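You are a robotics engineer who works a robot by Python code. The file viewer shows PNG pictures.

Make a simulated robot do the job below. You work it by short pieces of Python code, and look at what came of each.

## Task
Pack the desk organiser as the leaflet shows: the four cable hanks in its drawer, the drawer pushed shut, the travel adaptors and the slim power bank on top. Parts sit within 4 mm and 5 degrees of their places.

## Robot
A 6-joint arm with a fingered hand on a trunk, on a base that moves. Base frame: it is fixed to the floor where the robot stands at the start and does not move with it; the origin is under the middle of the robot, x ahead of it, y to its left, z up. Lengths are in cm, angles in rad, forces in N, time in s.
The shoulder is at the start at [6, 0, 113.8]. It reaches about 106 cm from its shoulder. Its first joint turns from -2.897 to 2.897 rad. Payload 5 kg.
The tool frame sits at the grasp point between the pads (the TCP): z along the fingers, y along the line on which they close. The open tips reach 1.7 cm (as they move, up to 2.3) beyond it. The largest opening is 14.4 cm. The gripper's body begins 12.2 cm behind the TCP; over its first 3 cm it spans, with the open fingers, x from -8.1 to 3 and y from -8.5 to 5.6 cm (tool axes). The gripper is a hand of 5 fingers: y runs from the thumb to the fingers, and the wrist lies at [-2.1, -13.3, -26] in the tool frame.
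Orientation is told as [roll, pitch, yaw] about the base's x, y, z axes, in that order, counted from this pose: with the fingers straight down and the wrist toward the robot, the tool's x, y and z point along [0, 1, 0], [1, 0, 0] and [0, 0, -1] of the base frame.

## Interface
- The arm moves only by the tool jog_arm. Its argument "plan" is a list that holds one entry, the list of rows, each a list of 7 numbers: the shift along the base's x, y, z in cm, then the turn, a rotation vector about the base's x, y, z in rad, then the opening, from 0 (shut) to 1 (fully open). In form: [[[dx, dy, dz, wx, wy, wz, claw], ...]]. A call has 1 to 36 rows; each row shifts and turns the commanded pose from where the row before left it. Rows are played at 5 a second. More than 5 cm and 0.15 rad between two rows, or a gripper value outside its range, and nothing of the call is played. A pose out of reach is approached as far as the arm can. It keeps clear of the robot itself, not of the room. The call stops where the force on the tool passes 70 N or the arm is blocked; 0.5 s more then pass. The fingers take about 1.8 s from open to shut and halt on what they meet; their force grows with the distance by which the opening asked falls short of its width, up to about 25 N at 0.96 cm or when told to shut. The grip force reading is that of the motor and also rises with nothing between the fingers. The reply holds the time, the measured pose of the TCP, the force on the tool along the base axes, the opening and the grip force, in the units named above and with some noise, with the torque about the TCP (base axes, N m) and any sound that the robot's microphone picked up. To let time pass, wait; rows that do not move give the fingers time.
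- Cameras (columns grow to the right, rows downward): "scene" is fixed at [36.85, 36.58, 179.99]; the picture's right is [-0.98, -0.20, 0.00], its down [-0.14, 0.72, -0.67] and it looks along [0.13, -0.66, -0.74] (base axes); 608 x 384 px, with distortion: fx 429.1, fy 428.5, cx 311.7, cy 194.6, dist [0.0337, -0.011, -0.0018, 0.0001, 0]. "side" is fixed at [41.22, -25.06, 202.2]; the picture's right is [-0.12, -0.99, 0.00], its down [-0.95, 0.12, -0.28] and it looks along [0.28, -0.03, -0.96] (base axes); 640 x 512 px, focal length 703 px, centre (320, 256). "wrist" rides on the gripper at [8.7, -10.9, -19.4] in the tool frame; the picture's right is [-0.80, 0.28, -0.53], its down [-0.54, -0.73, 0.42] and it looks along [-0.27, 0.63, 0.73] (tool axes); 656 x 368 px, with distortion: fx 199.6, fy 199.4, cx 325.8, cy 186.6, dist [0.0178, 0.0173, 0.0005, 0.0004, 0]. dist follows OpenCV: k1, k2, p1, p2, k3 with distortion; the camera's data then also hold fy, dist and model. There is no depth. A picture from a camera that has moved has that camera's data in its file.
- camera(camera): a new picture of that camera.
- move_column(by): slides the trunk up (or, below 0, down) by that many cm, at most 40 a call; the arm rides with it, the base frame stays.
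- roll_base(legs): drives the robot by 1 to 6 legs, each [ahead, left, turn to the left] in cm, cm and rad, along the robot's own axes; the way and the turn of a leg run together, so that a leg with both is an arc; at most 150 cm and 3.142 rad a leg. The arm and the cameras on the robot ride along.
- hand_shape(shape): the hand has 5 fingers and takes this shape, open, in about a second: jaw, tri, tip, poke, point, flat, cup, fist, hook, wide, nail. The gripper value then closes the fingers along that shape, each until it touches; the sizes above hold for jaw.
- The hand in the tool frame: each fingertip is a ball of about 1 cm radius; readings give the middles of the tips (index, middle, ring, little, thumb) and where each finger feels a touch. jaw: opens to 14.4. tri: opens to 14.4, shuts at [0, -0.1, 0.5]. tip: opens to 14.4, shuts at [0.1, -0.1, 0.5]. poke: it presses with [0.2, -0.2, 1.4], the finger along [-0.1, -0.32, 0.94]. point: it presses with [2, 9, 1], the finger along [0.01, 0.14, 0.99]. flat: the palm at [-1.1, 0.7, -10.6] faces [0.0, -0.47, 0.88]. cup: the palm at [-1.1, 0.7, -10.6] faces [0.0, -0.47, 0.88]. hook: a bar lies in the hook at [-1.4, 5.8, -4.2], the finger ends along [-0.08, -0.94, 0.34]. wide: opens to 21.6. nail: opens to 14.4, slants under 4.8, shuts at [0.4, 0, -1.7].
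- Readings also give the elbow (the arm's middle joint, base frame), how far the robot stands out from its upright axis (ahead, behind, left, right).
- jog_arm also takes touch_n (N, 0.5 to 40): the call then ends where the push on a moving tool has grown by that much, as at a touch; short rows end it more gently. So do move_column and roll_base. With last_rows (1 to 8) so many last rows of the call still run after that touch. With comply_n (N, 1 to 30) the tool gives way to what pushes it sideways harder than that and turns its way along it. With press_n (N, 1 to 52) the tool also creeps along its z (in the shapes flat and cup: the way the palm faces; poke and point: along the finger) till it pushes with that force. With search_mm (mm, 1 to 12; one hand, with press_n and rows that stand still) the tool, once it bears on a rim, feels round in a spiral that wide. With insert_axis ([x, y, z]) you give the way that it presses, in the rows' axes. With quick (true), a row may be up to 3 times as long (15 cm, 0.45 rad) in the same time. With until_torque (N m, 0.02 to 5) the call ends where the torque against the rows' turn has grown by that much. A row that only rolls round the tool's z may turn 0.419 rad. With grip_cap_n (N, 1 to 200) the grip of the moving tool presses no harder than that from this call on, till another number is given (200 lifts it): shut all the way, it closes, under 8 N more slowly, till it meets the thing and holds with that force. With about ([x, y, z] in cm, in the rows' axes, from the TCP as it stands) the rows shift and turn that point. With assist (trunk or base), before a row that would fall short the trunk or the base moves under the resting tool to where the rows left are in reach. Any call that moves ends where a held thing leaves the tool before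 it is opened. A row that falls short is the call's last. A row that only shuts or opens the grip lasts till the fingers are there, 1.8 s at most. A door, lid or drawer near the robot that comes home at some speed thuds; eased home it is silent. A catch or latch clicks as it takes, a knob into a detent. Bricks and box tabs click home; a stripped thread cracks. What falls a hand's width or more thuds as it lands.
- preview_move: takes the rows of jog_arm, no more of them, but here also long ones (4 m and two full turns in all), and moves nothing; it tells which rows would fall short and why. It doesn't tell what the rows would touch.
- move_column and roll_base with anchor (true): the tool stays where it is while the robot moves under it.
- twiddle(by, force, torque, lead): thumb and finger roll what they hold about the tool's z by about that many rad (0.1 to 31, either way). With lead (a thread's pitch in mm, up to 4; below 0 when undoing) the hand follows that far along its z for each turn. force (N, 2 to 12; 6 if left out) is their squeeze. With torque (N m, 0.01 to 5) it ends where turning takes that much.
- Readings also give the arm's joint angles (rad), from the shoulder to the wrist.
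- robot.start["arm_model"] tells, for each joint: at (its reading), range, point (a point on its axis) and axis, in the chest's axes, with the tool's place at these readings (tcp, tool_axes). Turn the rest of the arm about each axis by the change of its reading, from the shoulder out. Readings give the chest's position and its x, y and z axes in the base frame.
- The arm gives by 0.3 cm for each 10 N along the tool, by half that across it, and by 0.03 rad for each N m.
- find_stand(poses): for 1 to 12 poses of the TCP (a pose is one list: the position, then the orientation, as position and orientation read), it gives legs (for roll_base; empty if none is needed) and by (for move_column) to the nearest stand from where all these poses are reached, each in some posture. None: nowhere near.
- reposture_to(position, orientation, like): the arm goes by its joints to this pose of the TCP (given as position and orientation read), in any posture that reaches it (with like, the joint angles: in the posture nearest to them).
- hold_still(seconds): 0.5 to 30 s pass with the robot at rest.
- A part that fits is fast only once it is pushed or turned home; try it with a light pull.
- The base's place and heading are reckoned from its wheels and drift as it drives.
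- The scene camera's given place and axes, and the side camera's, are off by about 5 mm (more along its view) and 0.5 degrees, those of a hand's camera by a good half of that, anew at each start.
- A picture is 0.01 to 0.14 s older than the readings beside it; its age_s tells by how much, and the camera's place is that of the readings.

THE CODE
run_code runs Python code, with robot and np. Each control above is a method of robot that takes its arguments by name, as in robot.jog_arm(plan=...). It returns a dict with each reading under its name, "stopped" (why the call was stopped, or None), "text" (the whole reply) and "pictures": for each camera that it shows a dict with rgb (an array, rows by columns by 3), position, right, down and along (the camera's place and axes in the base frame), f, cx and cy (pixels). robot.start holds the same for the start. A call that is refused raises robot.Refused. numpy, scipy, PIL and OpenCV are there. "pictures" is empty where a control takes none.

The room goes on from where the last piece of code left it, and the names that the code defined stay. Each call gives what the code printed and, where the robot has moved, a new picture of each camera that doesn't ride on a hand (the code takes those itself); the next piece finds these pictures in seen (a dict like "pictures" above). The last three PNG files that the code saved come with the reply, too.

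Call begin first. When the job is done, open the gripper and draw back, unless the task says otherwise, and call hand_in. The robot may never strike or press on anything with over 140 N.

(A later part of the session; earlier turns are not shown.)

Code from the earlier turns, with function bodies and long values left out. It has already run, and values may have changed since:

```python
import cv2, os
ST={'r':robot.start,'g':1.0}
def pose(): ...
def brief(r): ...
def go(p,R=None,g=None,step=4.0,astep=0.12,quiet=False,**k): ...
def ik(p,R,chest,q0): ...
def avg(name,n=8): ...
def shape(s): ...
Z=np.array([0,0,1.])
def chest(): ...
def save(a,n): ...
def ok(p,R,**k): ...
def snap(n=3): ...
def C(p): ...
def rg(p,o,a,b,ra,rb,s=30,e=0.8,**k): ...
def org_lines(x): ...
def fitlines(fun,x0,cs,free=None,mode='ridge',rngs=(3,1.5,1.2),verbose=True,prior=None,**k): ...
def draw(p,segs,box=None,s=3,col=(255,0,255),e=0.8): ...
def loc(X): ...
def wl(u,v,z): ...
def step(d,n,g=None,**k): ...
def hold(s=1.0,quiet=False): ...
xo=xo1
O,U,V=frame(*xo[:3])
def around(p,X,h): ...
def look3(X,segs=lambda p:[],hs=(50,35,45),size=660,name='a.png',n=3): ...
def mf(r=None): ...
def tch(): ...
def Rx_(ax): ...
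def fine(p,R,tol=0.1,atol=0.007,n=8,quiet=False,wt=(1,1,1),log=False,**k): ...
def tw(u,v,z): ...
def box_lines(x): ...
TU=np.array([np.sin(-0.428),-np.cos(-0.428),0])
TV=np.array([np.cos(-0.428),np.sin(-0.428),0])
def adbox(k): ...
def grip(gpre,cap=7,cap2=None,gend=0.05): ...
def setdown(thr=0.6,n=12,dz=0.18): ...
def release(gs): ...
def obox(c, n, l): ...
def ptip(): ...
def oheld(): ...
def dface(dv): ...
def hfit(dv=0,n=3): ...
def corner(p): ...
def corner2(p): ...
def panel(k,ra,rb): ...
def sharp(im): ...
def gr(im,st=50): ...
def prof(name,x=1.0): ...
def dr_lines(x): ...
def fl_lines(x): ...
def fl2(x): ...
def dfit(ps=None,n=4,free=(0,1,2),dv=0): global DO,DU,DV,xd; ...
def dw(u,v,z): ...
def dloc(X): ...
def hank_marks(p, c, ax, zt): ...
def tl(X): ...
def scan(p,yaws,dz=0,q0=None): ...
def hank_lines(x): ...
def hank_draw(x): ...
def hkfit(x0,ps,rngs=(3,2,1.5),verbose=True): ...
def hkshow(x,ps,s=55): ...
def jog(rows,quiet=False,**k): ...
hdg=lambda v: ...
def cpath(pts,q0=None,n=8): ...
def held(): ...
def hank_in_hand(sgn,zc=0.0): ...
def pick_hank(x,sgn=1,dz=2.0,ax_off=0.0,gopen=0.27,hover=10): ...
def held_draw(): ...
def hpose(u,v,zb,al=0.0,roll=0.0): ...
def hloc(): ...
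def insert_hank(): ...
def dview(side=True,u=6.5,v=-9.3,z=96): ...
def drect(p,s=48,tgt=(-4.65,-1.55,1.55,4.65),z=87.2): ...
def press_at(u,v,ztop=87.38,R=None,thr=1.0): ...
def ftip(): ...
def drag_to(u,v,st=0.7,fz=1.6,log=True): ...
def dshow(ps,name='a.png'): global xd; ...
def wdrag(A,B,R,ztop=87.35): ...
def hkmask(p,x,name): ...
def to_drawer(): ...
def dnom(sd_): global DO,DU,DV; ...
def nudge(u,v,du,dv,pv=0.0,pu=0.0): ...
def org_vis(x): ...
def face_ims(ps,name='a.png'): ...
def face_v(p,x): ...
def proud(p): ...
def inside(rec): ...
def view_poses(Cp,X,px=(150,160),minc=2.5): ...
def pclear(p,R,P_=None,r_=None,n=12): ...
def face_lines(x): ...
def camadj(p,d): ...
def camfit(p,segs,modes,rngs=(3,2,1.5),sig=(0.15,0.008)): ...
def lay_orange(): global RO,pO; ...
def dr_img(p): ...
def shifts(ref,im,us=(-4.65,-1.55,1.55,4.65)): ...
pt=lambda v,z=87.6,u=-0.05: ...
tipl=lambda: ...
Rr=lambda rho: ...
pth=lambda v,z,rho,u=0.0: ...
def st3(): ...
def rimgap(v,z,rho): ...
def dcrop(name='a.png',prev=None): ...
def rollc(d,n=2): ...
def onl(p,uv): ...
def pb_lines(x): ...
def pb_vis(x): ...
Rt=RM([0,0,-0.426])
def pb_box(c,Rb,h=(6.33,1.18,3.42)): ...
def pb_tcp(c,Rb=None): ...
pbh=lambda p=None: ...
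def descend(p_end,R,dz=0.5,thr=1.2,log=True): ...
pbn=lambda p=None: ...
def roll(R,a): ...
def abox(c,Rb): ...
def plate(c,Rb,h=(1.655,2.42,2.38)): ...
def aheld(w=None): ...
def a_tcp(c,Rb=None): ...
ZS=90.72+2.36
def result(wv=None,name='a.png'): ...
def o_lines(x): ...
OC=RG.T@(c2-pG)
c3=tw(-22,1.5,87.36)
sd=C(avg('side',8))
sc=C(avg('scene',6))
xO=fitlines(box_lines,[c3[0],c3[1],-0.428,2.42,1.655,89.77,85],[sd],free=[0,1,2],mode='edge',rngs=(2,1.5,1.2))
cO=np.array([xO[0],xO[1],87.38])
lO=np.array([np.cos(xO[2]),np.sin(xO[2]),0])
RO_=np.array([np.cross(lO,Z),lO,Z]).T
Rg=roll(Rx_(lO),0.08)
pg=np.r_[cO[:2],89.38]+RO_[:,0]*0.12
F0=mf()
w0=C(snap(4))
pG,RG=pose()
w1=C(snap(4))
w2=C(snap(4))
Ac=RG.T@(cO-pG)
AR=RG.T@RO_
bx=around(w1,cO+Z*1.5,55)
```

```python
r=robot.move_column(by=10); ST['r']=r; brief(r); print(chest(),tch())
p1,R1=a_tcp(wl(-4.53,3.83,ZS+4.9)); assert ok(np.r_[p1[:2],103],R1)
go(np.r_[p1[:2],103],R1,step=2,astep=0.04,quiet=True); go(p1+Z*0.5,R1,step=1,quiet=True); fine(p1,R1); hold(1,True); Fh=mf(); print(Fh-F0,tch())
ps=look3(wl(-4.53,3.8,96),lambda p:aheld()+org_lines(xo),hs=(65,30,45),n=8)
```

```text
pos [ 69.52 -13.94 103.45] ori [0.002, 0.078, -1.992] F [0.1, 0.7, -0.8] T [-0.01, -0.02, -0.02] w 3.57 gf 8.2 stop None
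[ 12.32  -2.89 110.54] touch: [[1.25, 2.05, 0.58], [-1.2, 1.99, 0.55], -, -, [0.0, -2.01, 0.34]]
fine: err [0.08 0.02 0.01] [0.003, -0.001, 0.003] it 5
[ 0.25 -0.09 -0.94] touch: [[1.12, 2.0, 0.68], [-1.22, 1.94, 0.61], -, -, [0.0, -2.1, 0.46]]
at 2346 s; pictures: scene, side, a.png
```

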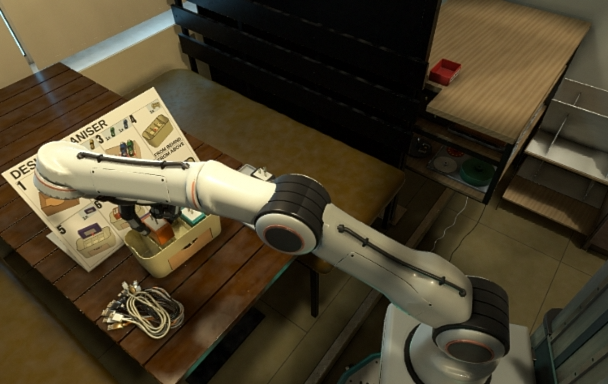

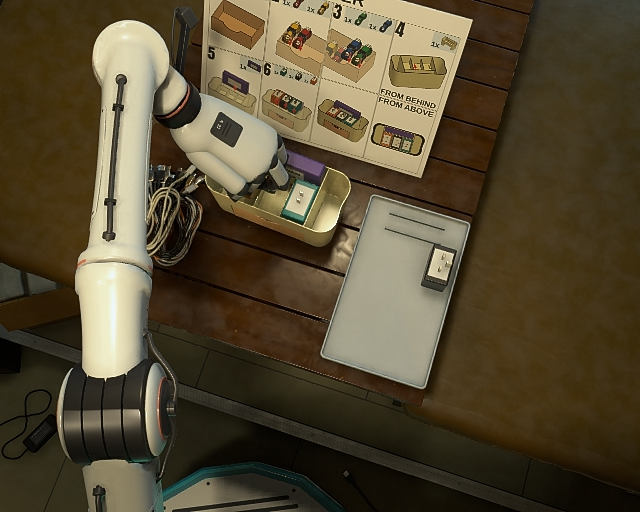

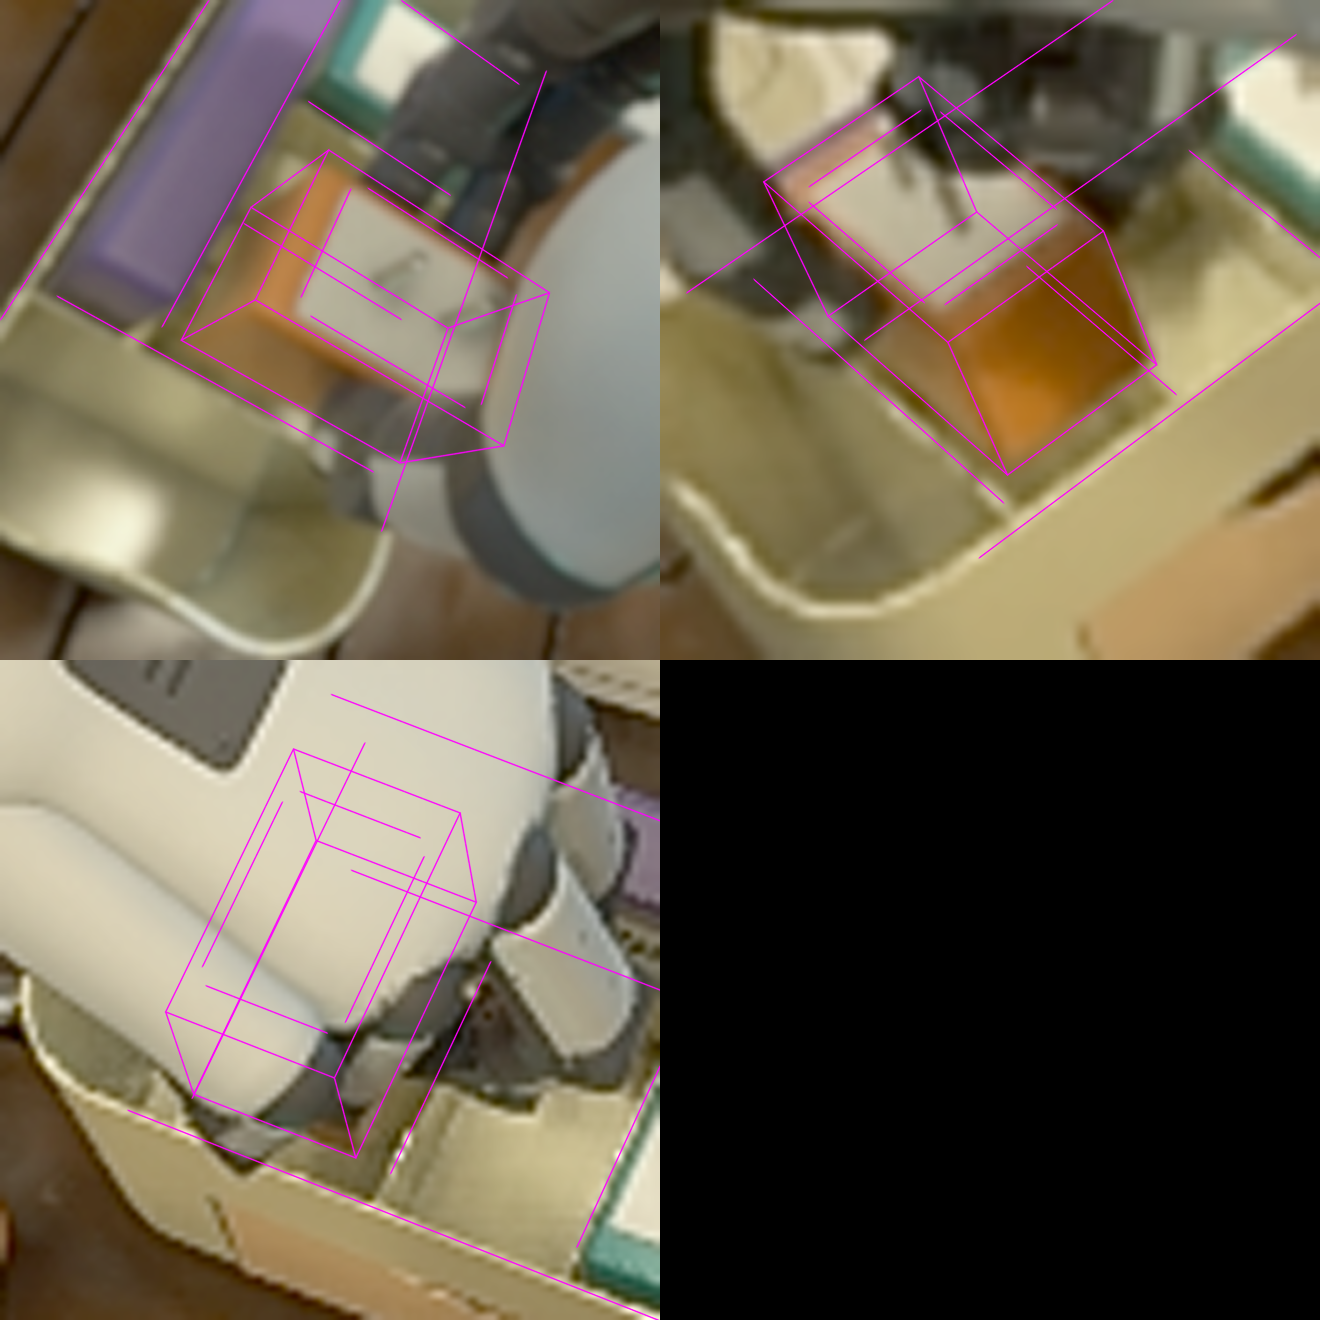

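```python
pe,Re=a_tcp(wl(-4.48,3.83,ZS))
okk=descend(pe+Z*1.3,Re,dz=0.4,thr=1.0); print(okk,tch())
if okk: print(descend(pe-Z*0.2,Re,dz=0.18,thr=1.1),tch(), loc(pose()[0]+pose()[1]@Ac)-[0,0,ZS])
ps=look3(wl(-4.53,3.8,95),lambda p:aheld()+org_lines(xo),hs=(65,30,45),n=6)
```

```text
[0.02 0.08 3.29] [-0.1 -0.2  0.2]
[-0.03  0.01  2.78] [-0.2 -0.3  0.2]
[0.06 0.03 2.4 ] [0.  0.3 0.3]
[-0.08 -0.16  1.96] [-0.3  0.1  0.1]
[-0.08  0.03  1.45] [-0.1 -0.1 -0.1]
[-0.08 -0.09  1.18] [-0.7 -0.1 -0. ]
[0.   0.15 0.7 ] [-0.6 -0.1 -0.2]
[0.02 0.03 0.53] [-0.9  0.4 -0.2]
[ 0.01 -0.03 -0.03] [-1.  -0.1  0.3]
True touch: [[1.15, 1.95, 0.64], [-1.16, 1.97, 0.64], -, -, [-0.02, -1.96, 0.28]]
[0.   0.13 1.18] [-0.4  0.2  0.4]
[-0.02 -0.18  1.08] [-0.5 -0.   0.1]
[ 0.07 -0.02  0.82] [0.2 0.6 0.5]
[-0.03  0.05  0.66] [-0.5 -0.1  2.2]
False touch: [[1.19, 2.04, 0.6], [-1.23, 1.91, 0.52], -, -, [0.04, -2.2, 0.52]] [-4.52  3.88  0.46]
at 2364 s; pictures: scene, side, a.png
```

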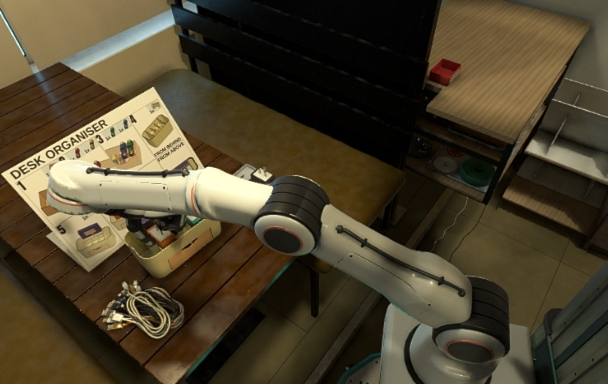

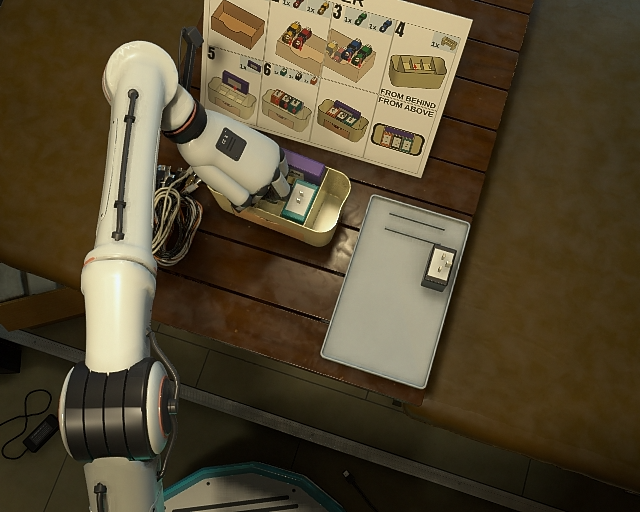

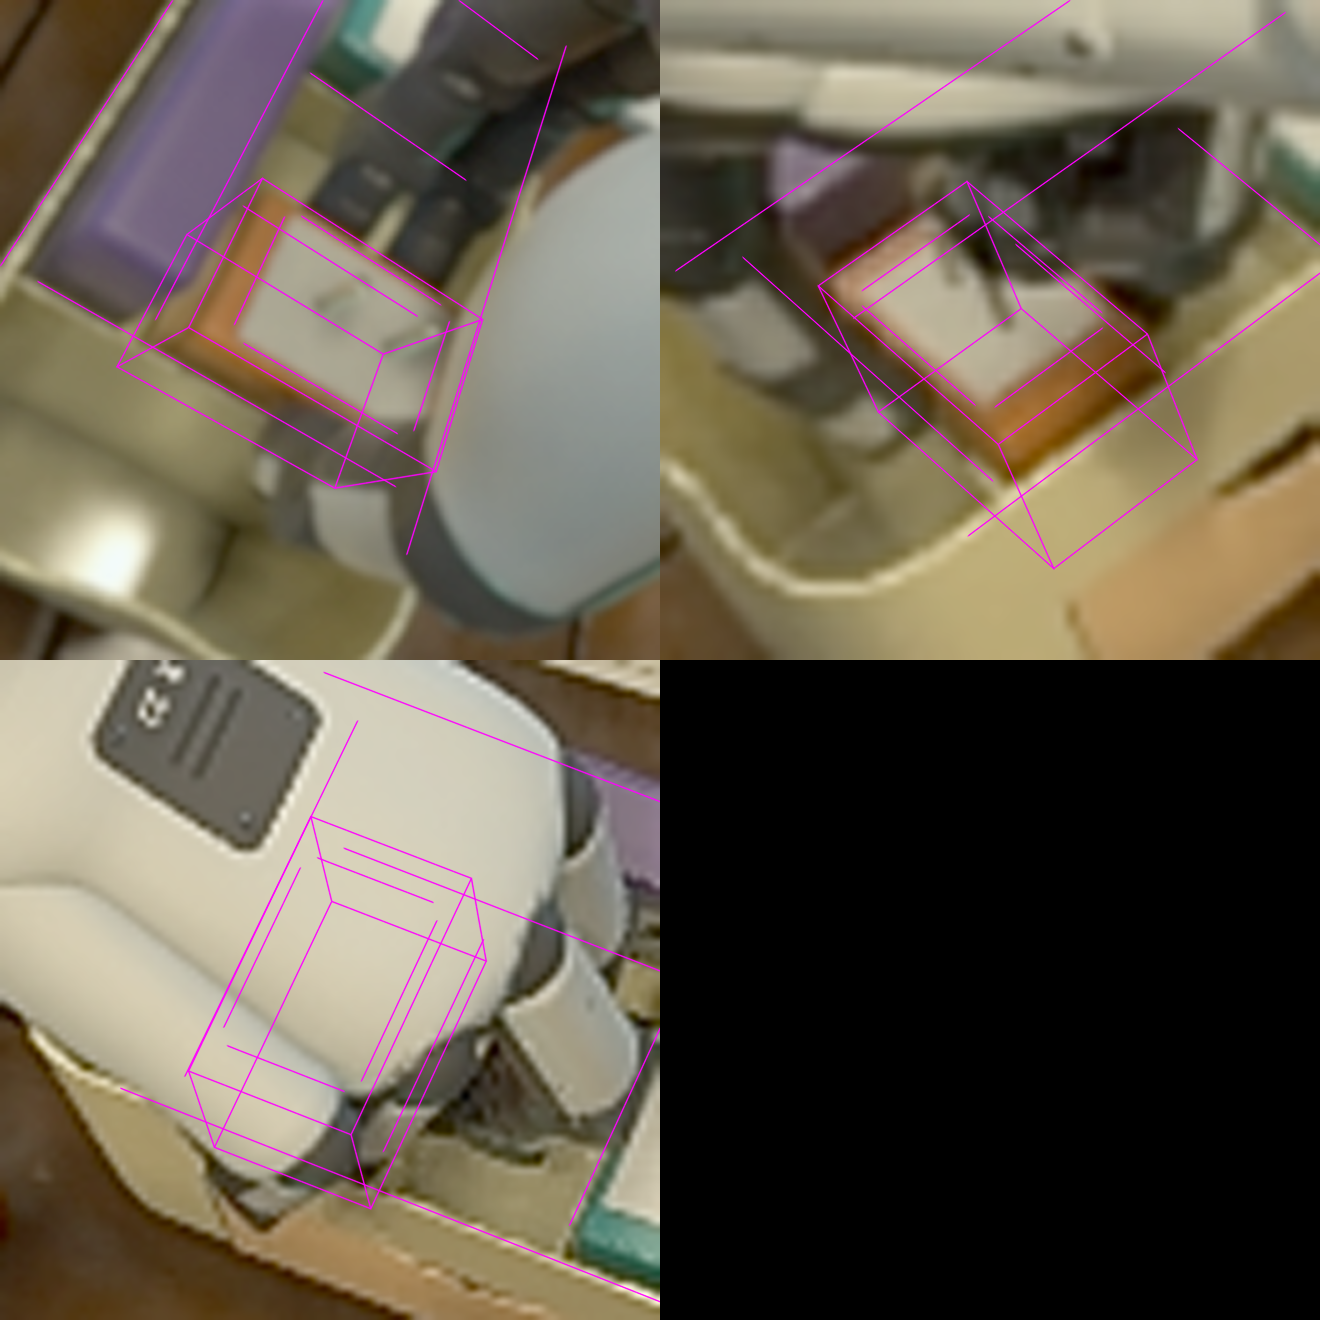

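```python
step(Z*0.06-U*0.03,1,quiet=True); hold(0.8,True); print(mf()-Fh,tch(), loc(pose()[0]+pose()[1]@Ac)-[0,0,ZS])
jog([[0,0,0,0,0,0,0.1]]*3,grip_cap_n=2,quiet=True); hold(0.8,True)
jog([[0,0,0,0,0,0,0.1]]*3,grip_cap_n=1,quiet=True); hold(0.8,True); print(mf()-Fh,ST['r']['width'],ST['r']['grip_force'],tch())
release([0.27,0.30,0.33]); print(mf()-Fh)
step(Z*7,7,quiet=True); wT=C(snap(4)); go(tw(-28,-4,106),Rx_(TV),quiet=True)
r=robot.move_column(by=-6,anchor=True); ST['r']=r; hold(0.5,True)
sd,sc=result(wT)
```

```text
[-0.41 -0.07  1.99] touch: [[1.18, 2.0, 0.58], [-1.21, 1.91, 0.49], -, -, [-0.01, -2.1, 0.52]] [-4.52  3.89  0.49]
[-0.14  0.11  1.48] 3.59 1.1 touch: [[1.27, 1.79, 0.75], [-1.21, 1.88, 0.64], -, -, [-0.04, -2.28, 0.73]]
released 4.73 None
[-0.29 -0.02  1.12]
housing moved du 0.01 dv 0.00 dyaw 0.000
([np.float64(0.38), np.float64(0.34)], np.float64(-0.12)) [np.float64(0.26), np.float64(0.38)]
at 2378 s; pictures: scene, side, a.png
```

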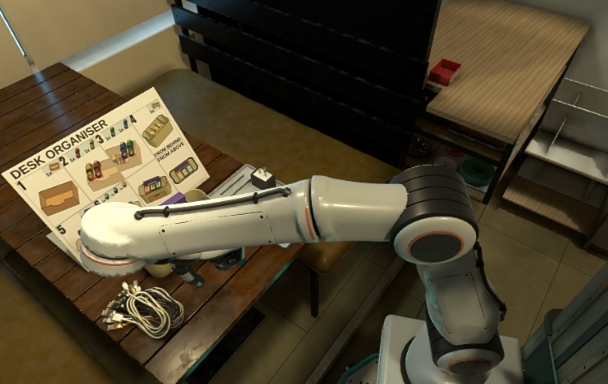

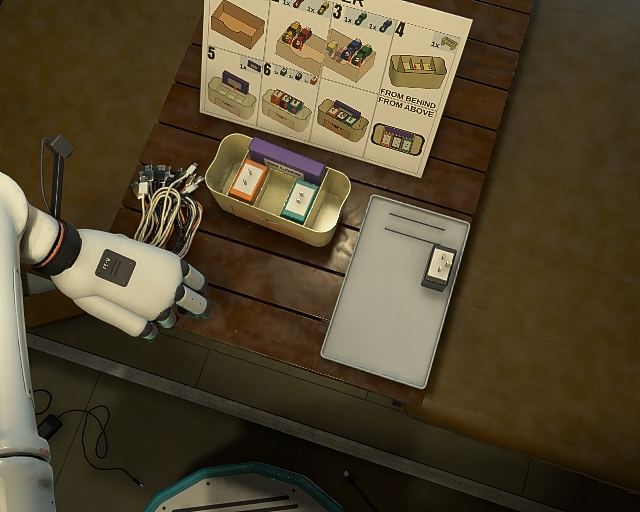

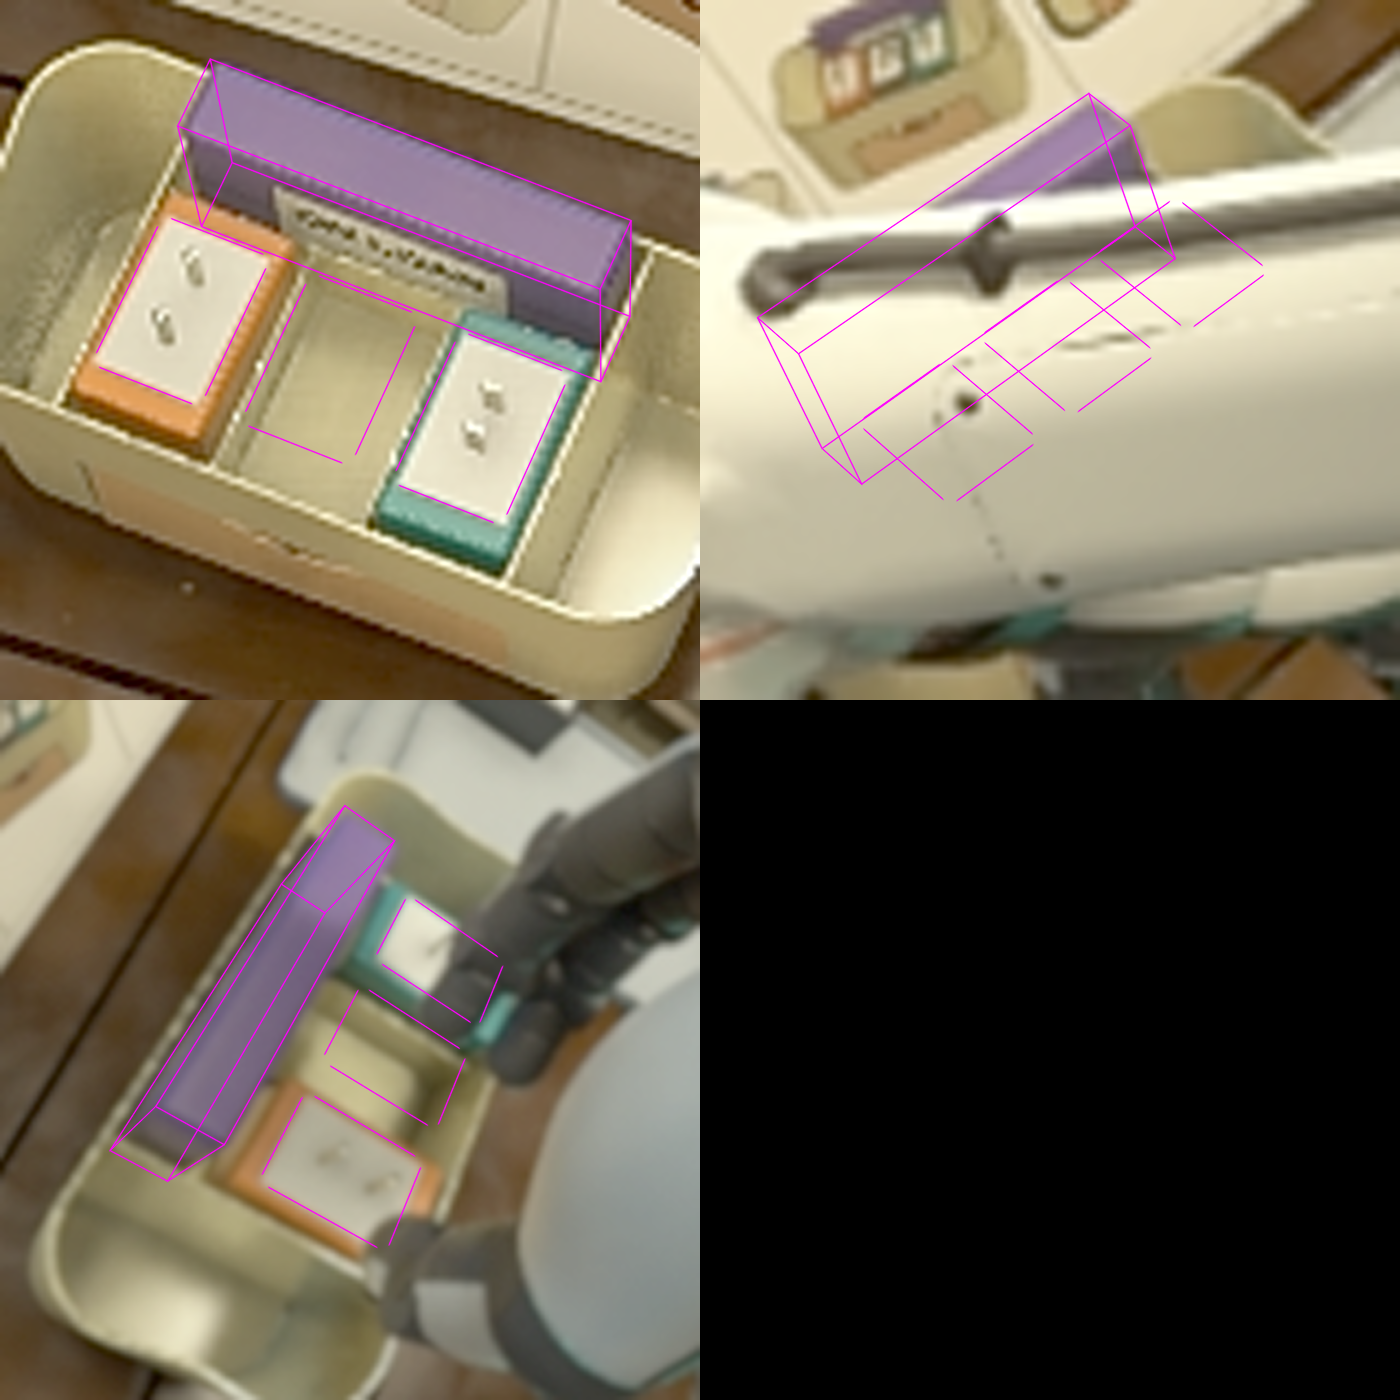

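```python
shape('tip'); jog([[0,0,0,0,0,0,0.25]],quiet=True); hold(0.7,True); print(ST['r']['width'],np.array(ST['r']['fingertips']))
xB=fitlines(box_lines,[70.27,-48.3,-0.428,2.44,1.655,90.05,85.3],[sd],free=[0,1,2],mode='edge',rngs=(2,1.5,1.2))
cB=np.array([xB[0],xB[1],87.68]); lB=np.array([np.cos(xB[2]),np.sin(xB[2]),0]); sB=np.cross(lB,Z); RB_=np.array([sB,lB,Z]).T; print(tl(cB))
Rb=Rx_(lB); cpath([(tw(0,3,106),Rb),(cB+Z*10,Rb),(cB+Z*4.2,Rb),(wl(0,3.8,104),Rx_(V)),(wl(0,3.8,97),Rx_(V))])
go(tw(0,3,106),Rb,quiet=True); go(cB+Z*9-lB*5+sB*5,Rb,quiet=True); wa=C(snap(6)); sc=C(avg('scene',10))
go(cB+Z*8,Rb,quiet=True); wb=C(snap(6))
save(np.vstack([np.hstack([rg(p,cB+Z*(z-87.68),sB,lB,(-3,3),(-3.5,3.5),78,e=0.9) for p in (sd,wa,wb)]) for z in (90.05,92.0)]),'a.png')
```

```text
3.45 [[ 0.    2.81  0.64]
 [-1.23 -0.56 -6.65]
 [-3.49 -1.05 -7.96]
 [-5.12 -1.17 -8.8 ]
 [ 0.04 -3.    0.58]]
fit [70.238, -48.294, -0.428, 2.44, 1.655, 90.05, 85.3] [(48, 0.1)]
[ 9.17 16.49 87.68]
   [ 0.38  0.17  0.    1.66 -1.16  1.67  1.27] min|q5| 1.67 err 0.00 jump 0.07
   [ 0.53  0.62  0.    1.23 -1.12  1.53  1.21] min|q5| 1.53 err 0.00 jump 0.07
   [ 0.53  0.66  0.    1.3  -1.1   1.42  1.34] min|q5| 1.42 err 0.00 jump 0.07
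   [ 0.1   0.91  0.    0.58 -1.52  2.39  0.96] min|q5| 1.42 err 0.00 jump 0.21
   [ 0.1   0.88  0.    0.81 -1.32  2.12  1.25] min|q5| 1.42 err 0.00 jump 0.21
at 2389 s; pictures: scene, side, a.png
```

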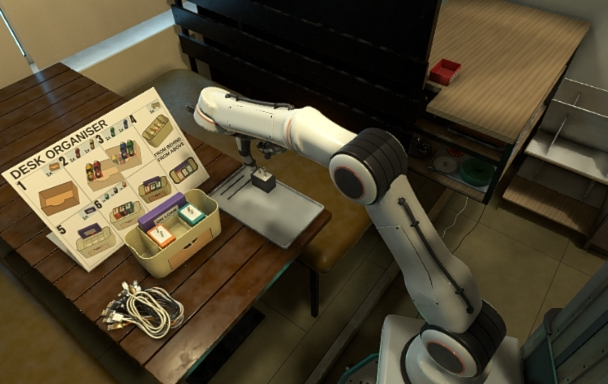

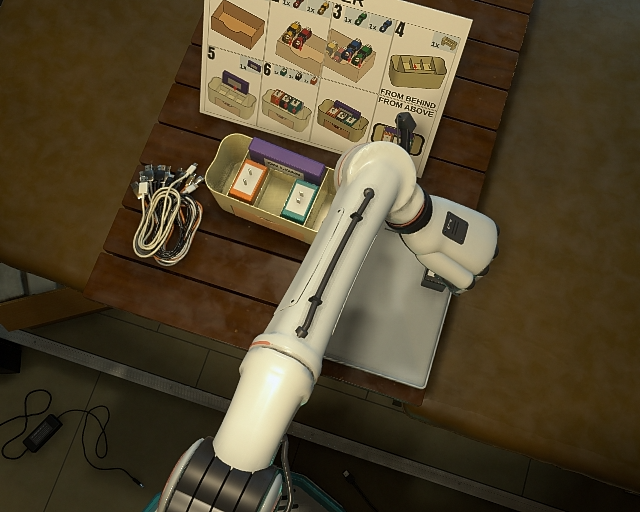

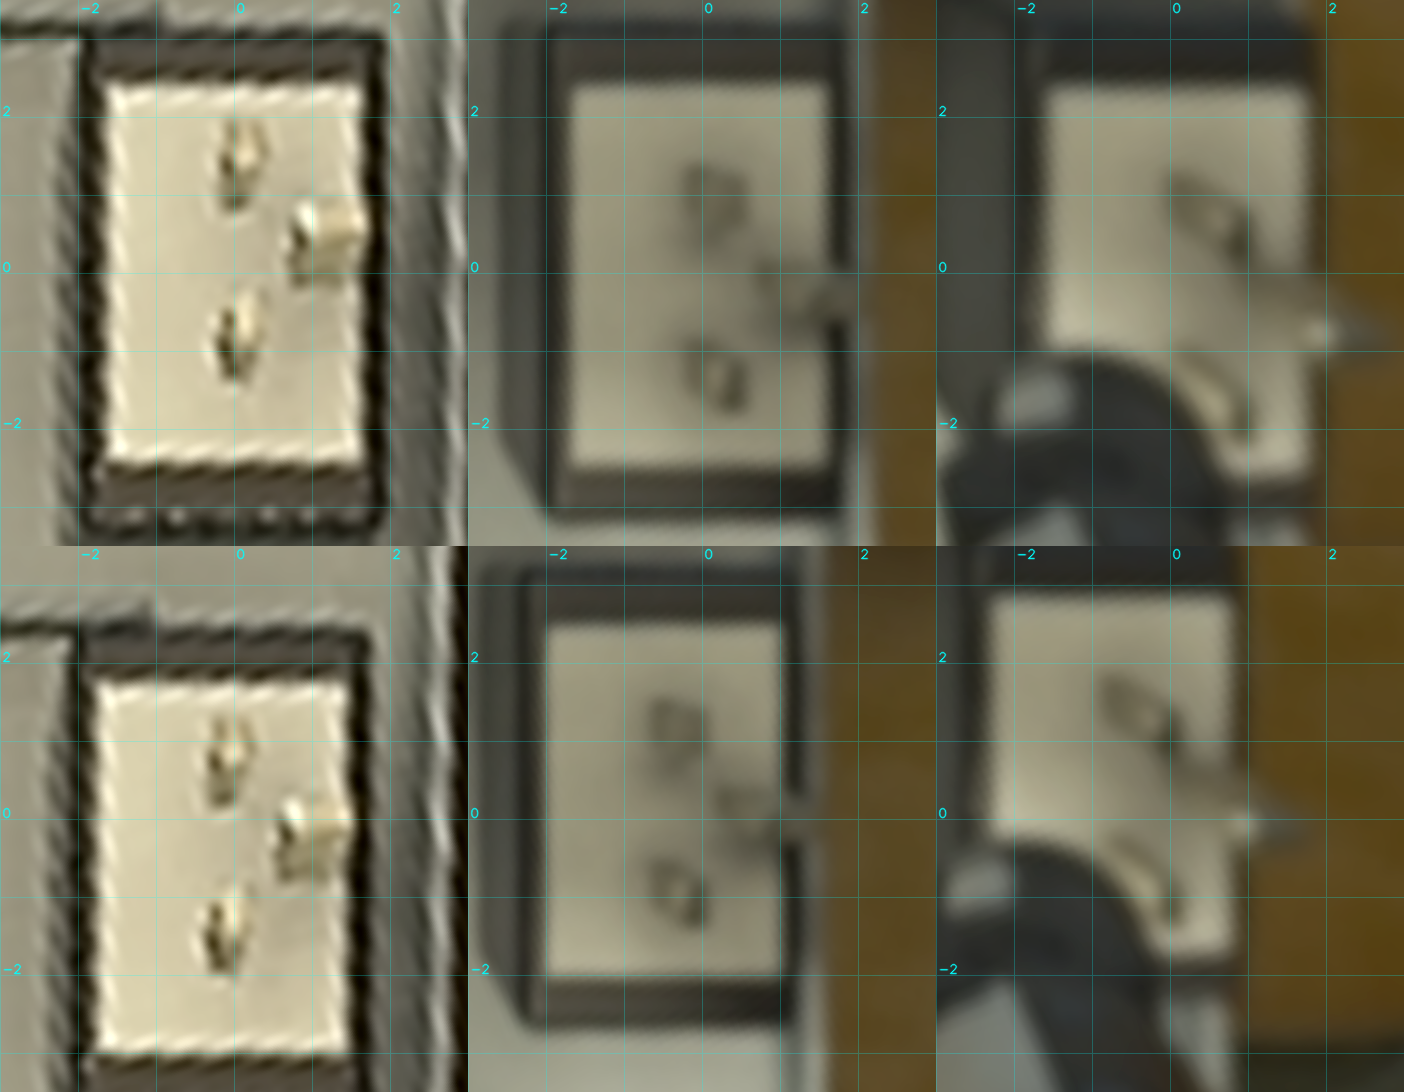

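```python
Rg=roll(Rb,-0.1); pg=np.r_[cB[:2],92.2]+sB*0.83-lB*0.03
jog([[0,0,0,0,0,0,0.19]],quiet=True); hold(0.5,True)
go(pg+Z*3,Rg,step=1,astep=0.04,quiet=True); fine(pg+Z*2.5,Rg,tol=0.12,n=3); hold(1,True); F0=mf()
go(pg+Z*0.4,Rg,step=0.5,quiet=True); hold(0.6,True); print(mf()-F0,tch()); fine(pg,Rg,tol=0.08,n=10); hold(1,True); print(mf()-F0,tch())
p,R=pose(); t=np.array(ST['r']['fingertips']); print([((p+R@t[i]-np.r_[cB[:2],0])@RB_).round(2) for i in (0,4)])
def bpins(c,Rb):
    L=[]
    for u,v,h in [(0,1.11,1.77),(0,-1.11,1.77),(1.15,0,2.25)]: L.append((c+Rb@np.array([u,v,2.38]),c+Rb@np.array([u,v,2.38+h])))
    return L
ps=look3(cB+Z*3,lambda p:abox(cB,RB_)+plate(cB,RB_)+bpins(cB,RB_),hs=(50,22,45),n=6); w0=ps[0]
```

```text
fine: err [-0.03 -0.01  0.05] [0.003, -0.006, 0.002] it 1
[-0.5   0.33 -0.51] None
fine: err [ 0.    0.03 -0.06] [0.003, -0.0, 0.001] it 3
[-0.13  0.09 -0.03] None
[array([ 3.29,  0.22, 91.85]), array([-1.59,  0.11, 91.5 ])]
at 2399 s; pictures: scene, side, a.png
```

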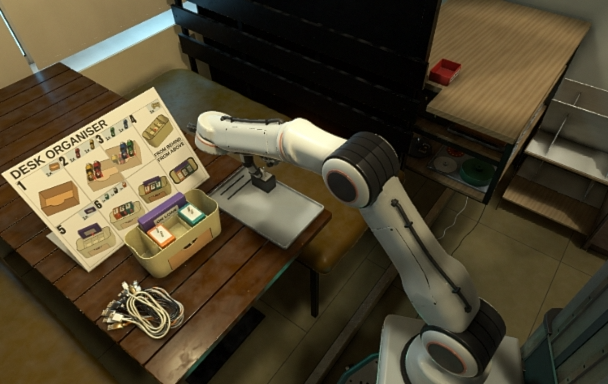

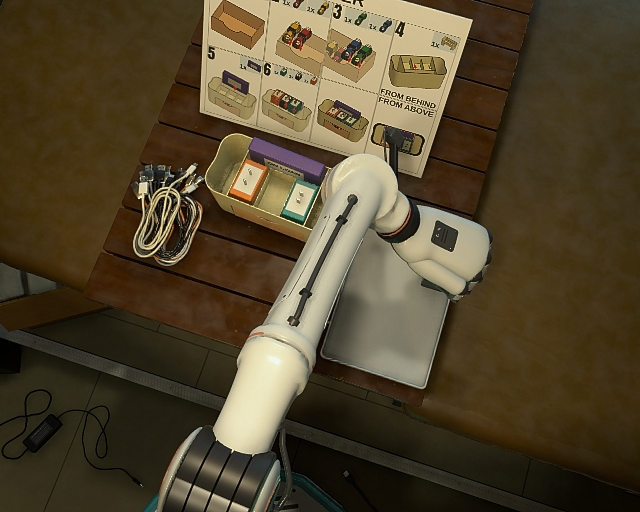

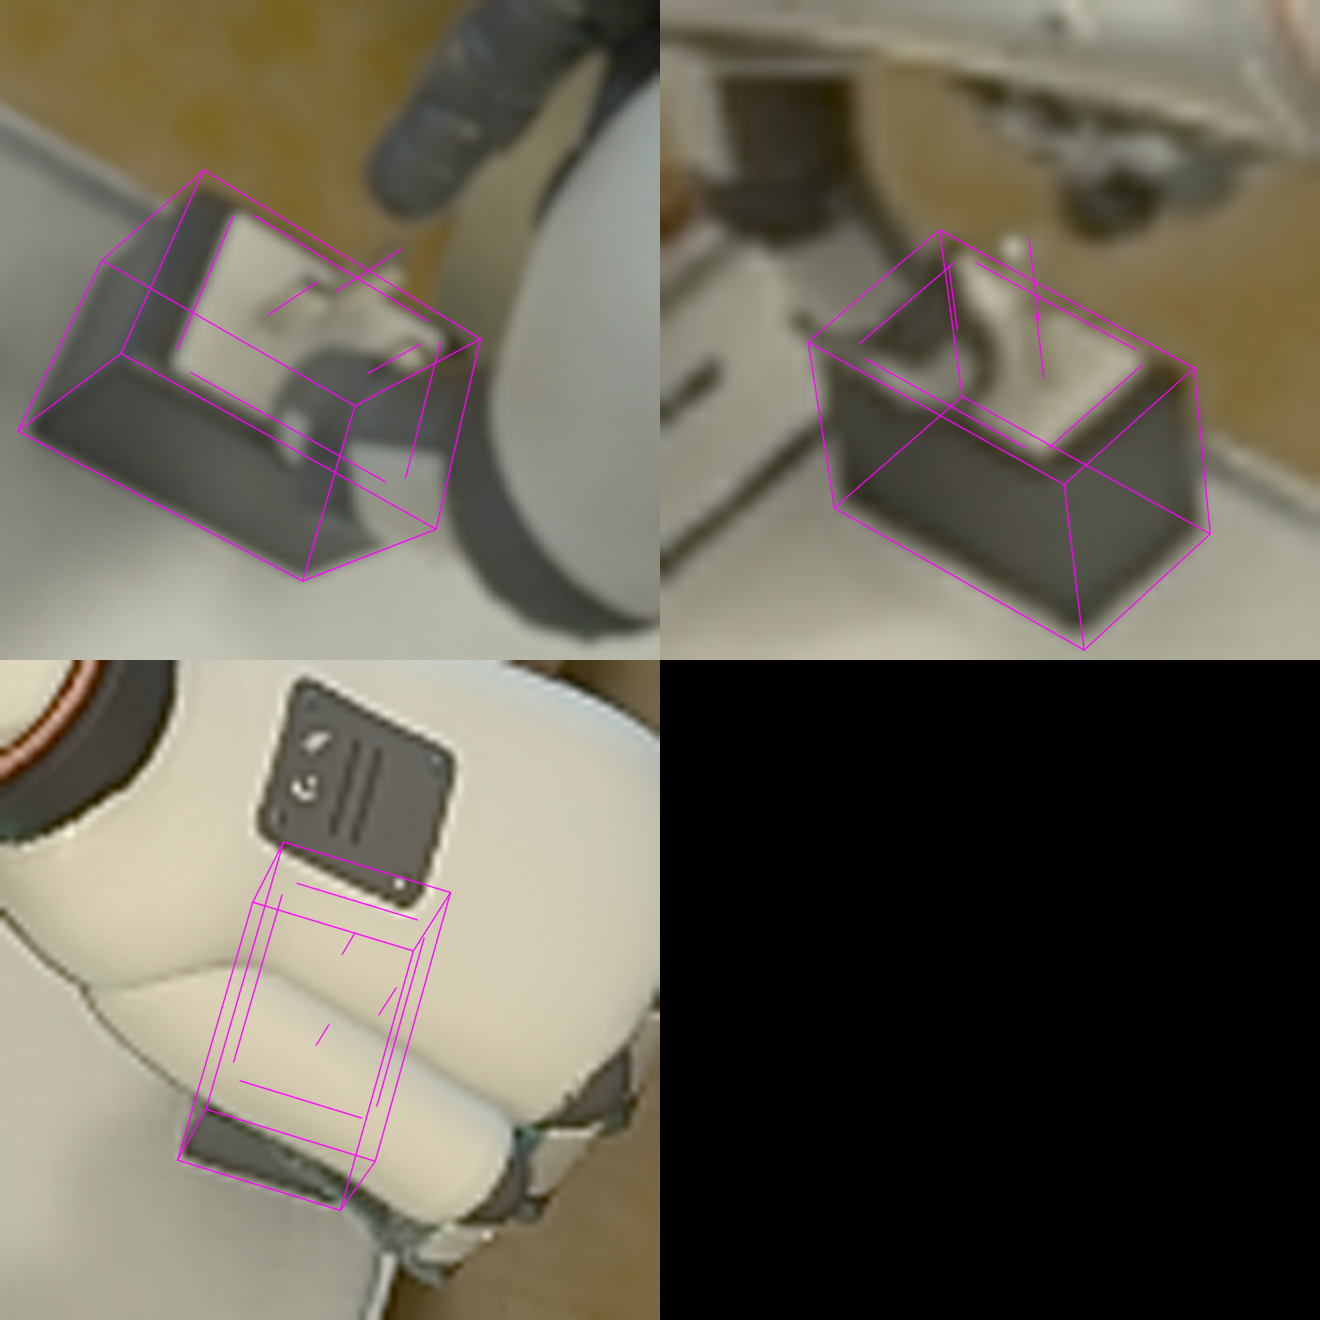

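```python
def tipsB(n=5):
    o=[]
    for i in range(n):
        hold(0.5,True); p,R=pose(); t=np.array(ST['r']['fingertips']); o.append([(p+R@t[i]-np.r_[cB[:2],0])@RB_ for i in (0,4)])
    return np.mean(o,0)
tb=tipsB(); print(tb)
pg=pose()[0]+sB*(0.77-tb[:,0].mean())-lB*tb[:,1].mean()+Z*(91.42-tb[1,2]); fine(pg,Rg,tol=0.08,n=10); print(tipsB(),mf()-F0,tch()); w0=C(snap(4))
grip(0.155,4,7,gend=0.0); hold(1,True); print(mf()-F0,tipsB(3)); pG,RG=pose(); w1=C(snap(4))
step(Z*0.8,4,quiet=True); hold(1.5,True); print(mf()-F0,ST['r']['width'],tch()); w2=C(snap(4))
Ac=RG.T@(cB-pG); AR=RG.T@RB_; print(Ac,AR[:,2])
bx=around(w1,cB+Z*2,50)
save(np.hstack([draw(w0,abox(cB,RB_)+plate(cB,RB_),bx,s=4.8,e=0.6)]+[draw(w,aheld(w),bx,s=4.8,e=0.6) for w in (w1,w2)]),'a.png')
```

```text
[[ 3.29  0.22 91.85]
 [-1.59  0.11 91.5 ]]
fine: err [-0.04  0.01  0.06] [0.003, -0.0, 0.001] it 3
[[ 3.22  0.01 91.82]
 [-1.66 -0.1  91.47]] [-0.44  0.07 -0.34] None
grip w 0.81 gf 3.4 touch: [[0.1, 0.61, 0.49], -, -, -, [-0.16, -1.03, 0.57]]
[-0.42 -0.06  1.24] [[ 2.15  0.04 91.74]
 [-0.92 -0.2  91.61]]
[-0.61  0.33 -1.09] 0.92 touch: [[0.06, 0.46, 0.45], -, -, -, [0.1, -1.18, 0.52]]
[ 0.18 -1.16  4.42] [-0.   0.1 -1. ]
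at 2418 s; pictures: scene, side, a.png
```

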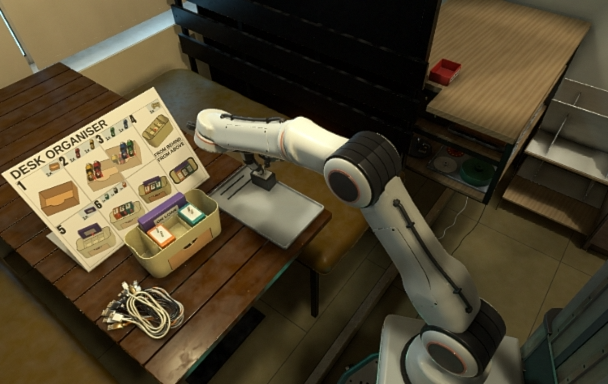

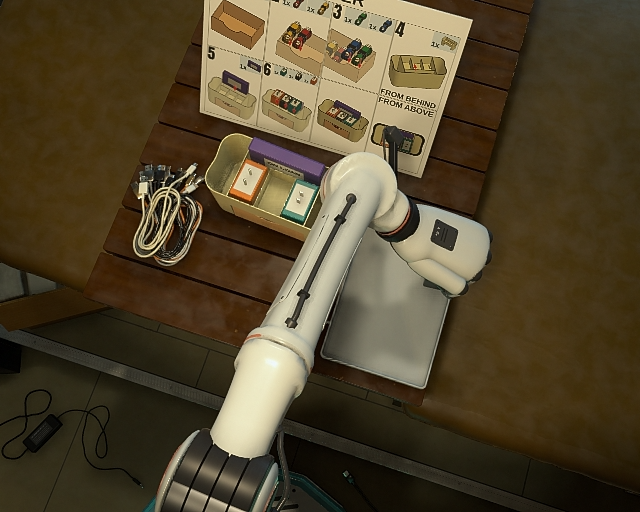

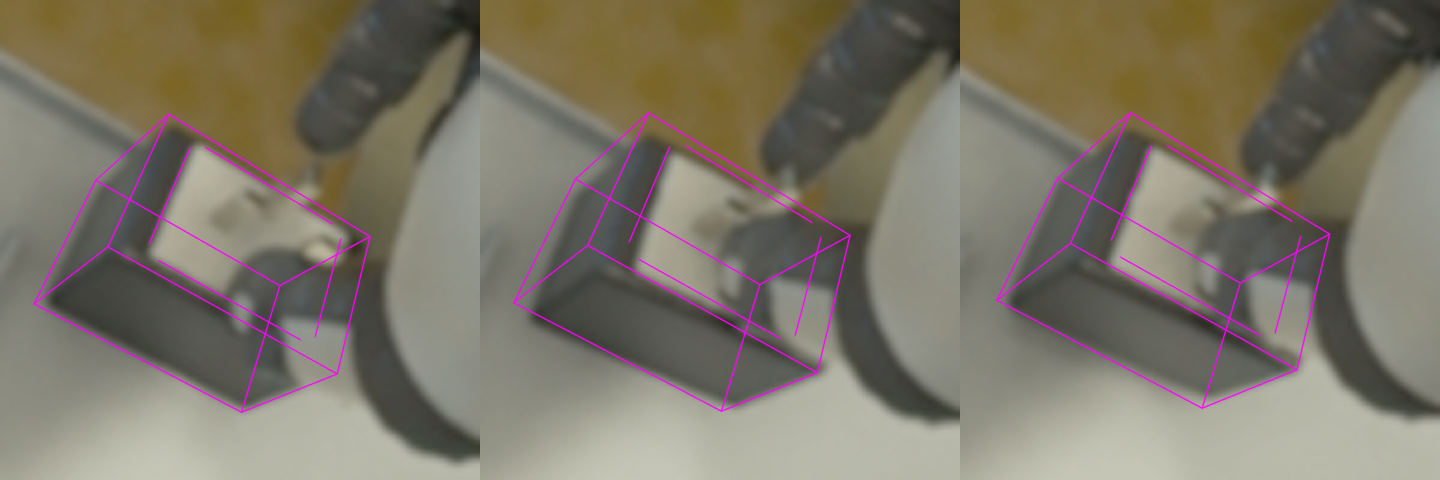

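```python
step(Z*1.5,4,quiet=True); hold(2,True); print(mf()-F0,ST['r']['width'],ST['r']['grip_force'],tch())
ps=look3(pose()[0]-Z*3,lambda p:aheld(),hs=(50,22,45),n=10)
```

```text
[-0.36  0.06 -1.05] 0.97 6.3 touch: [[0.11, 0.69, 0.55], -, -, -, [0.08, -1.12, 0.44]]
at 2422 s; pictures: scene, side, a.png
```

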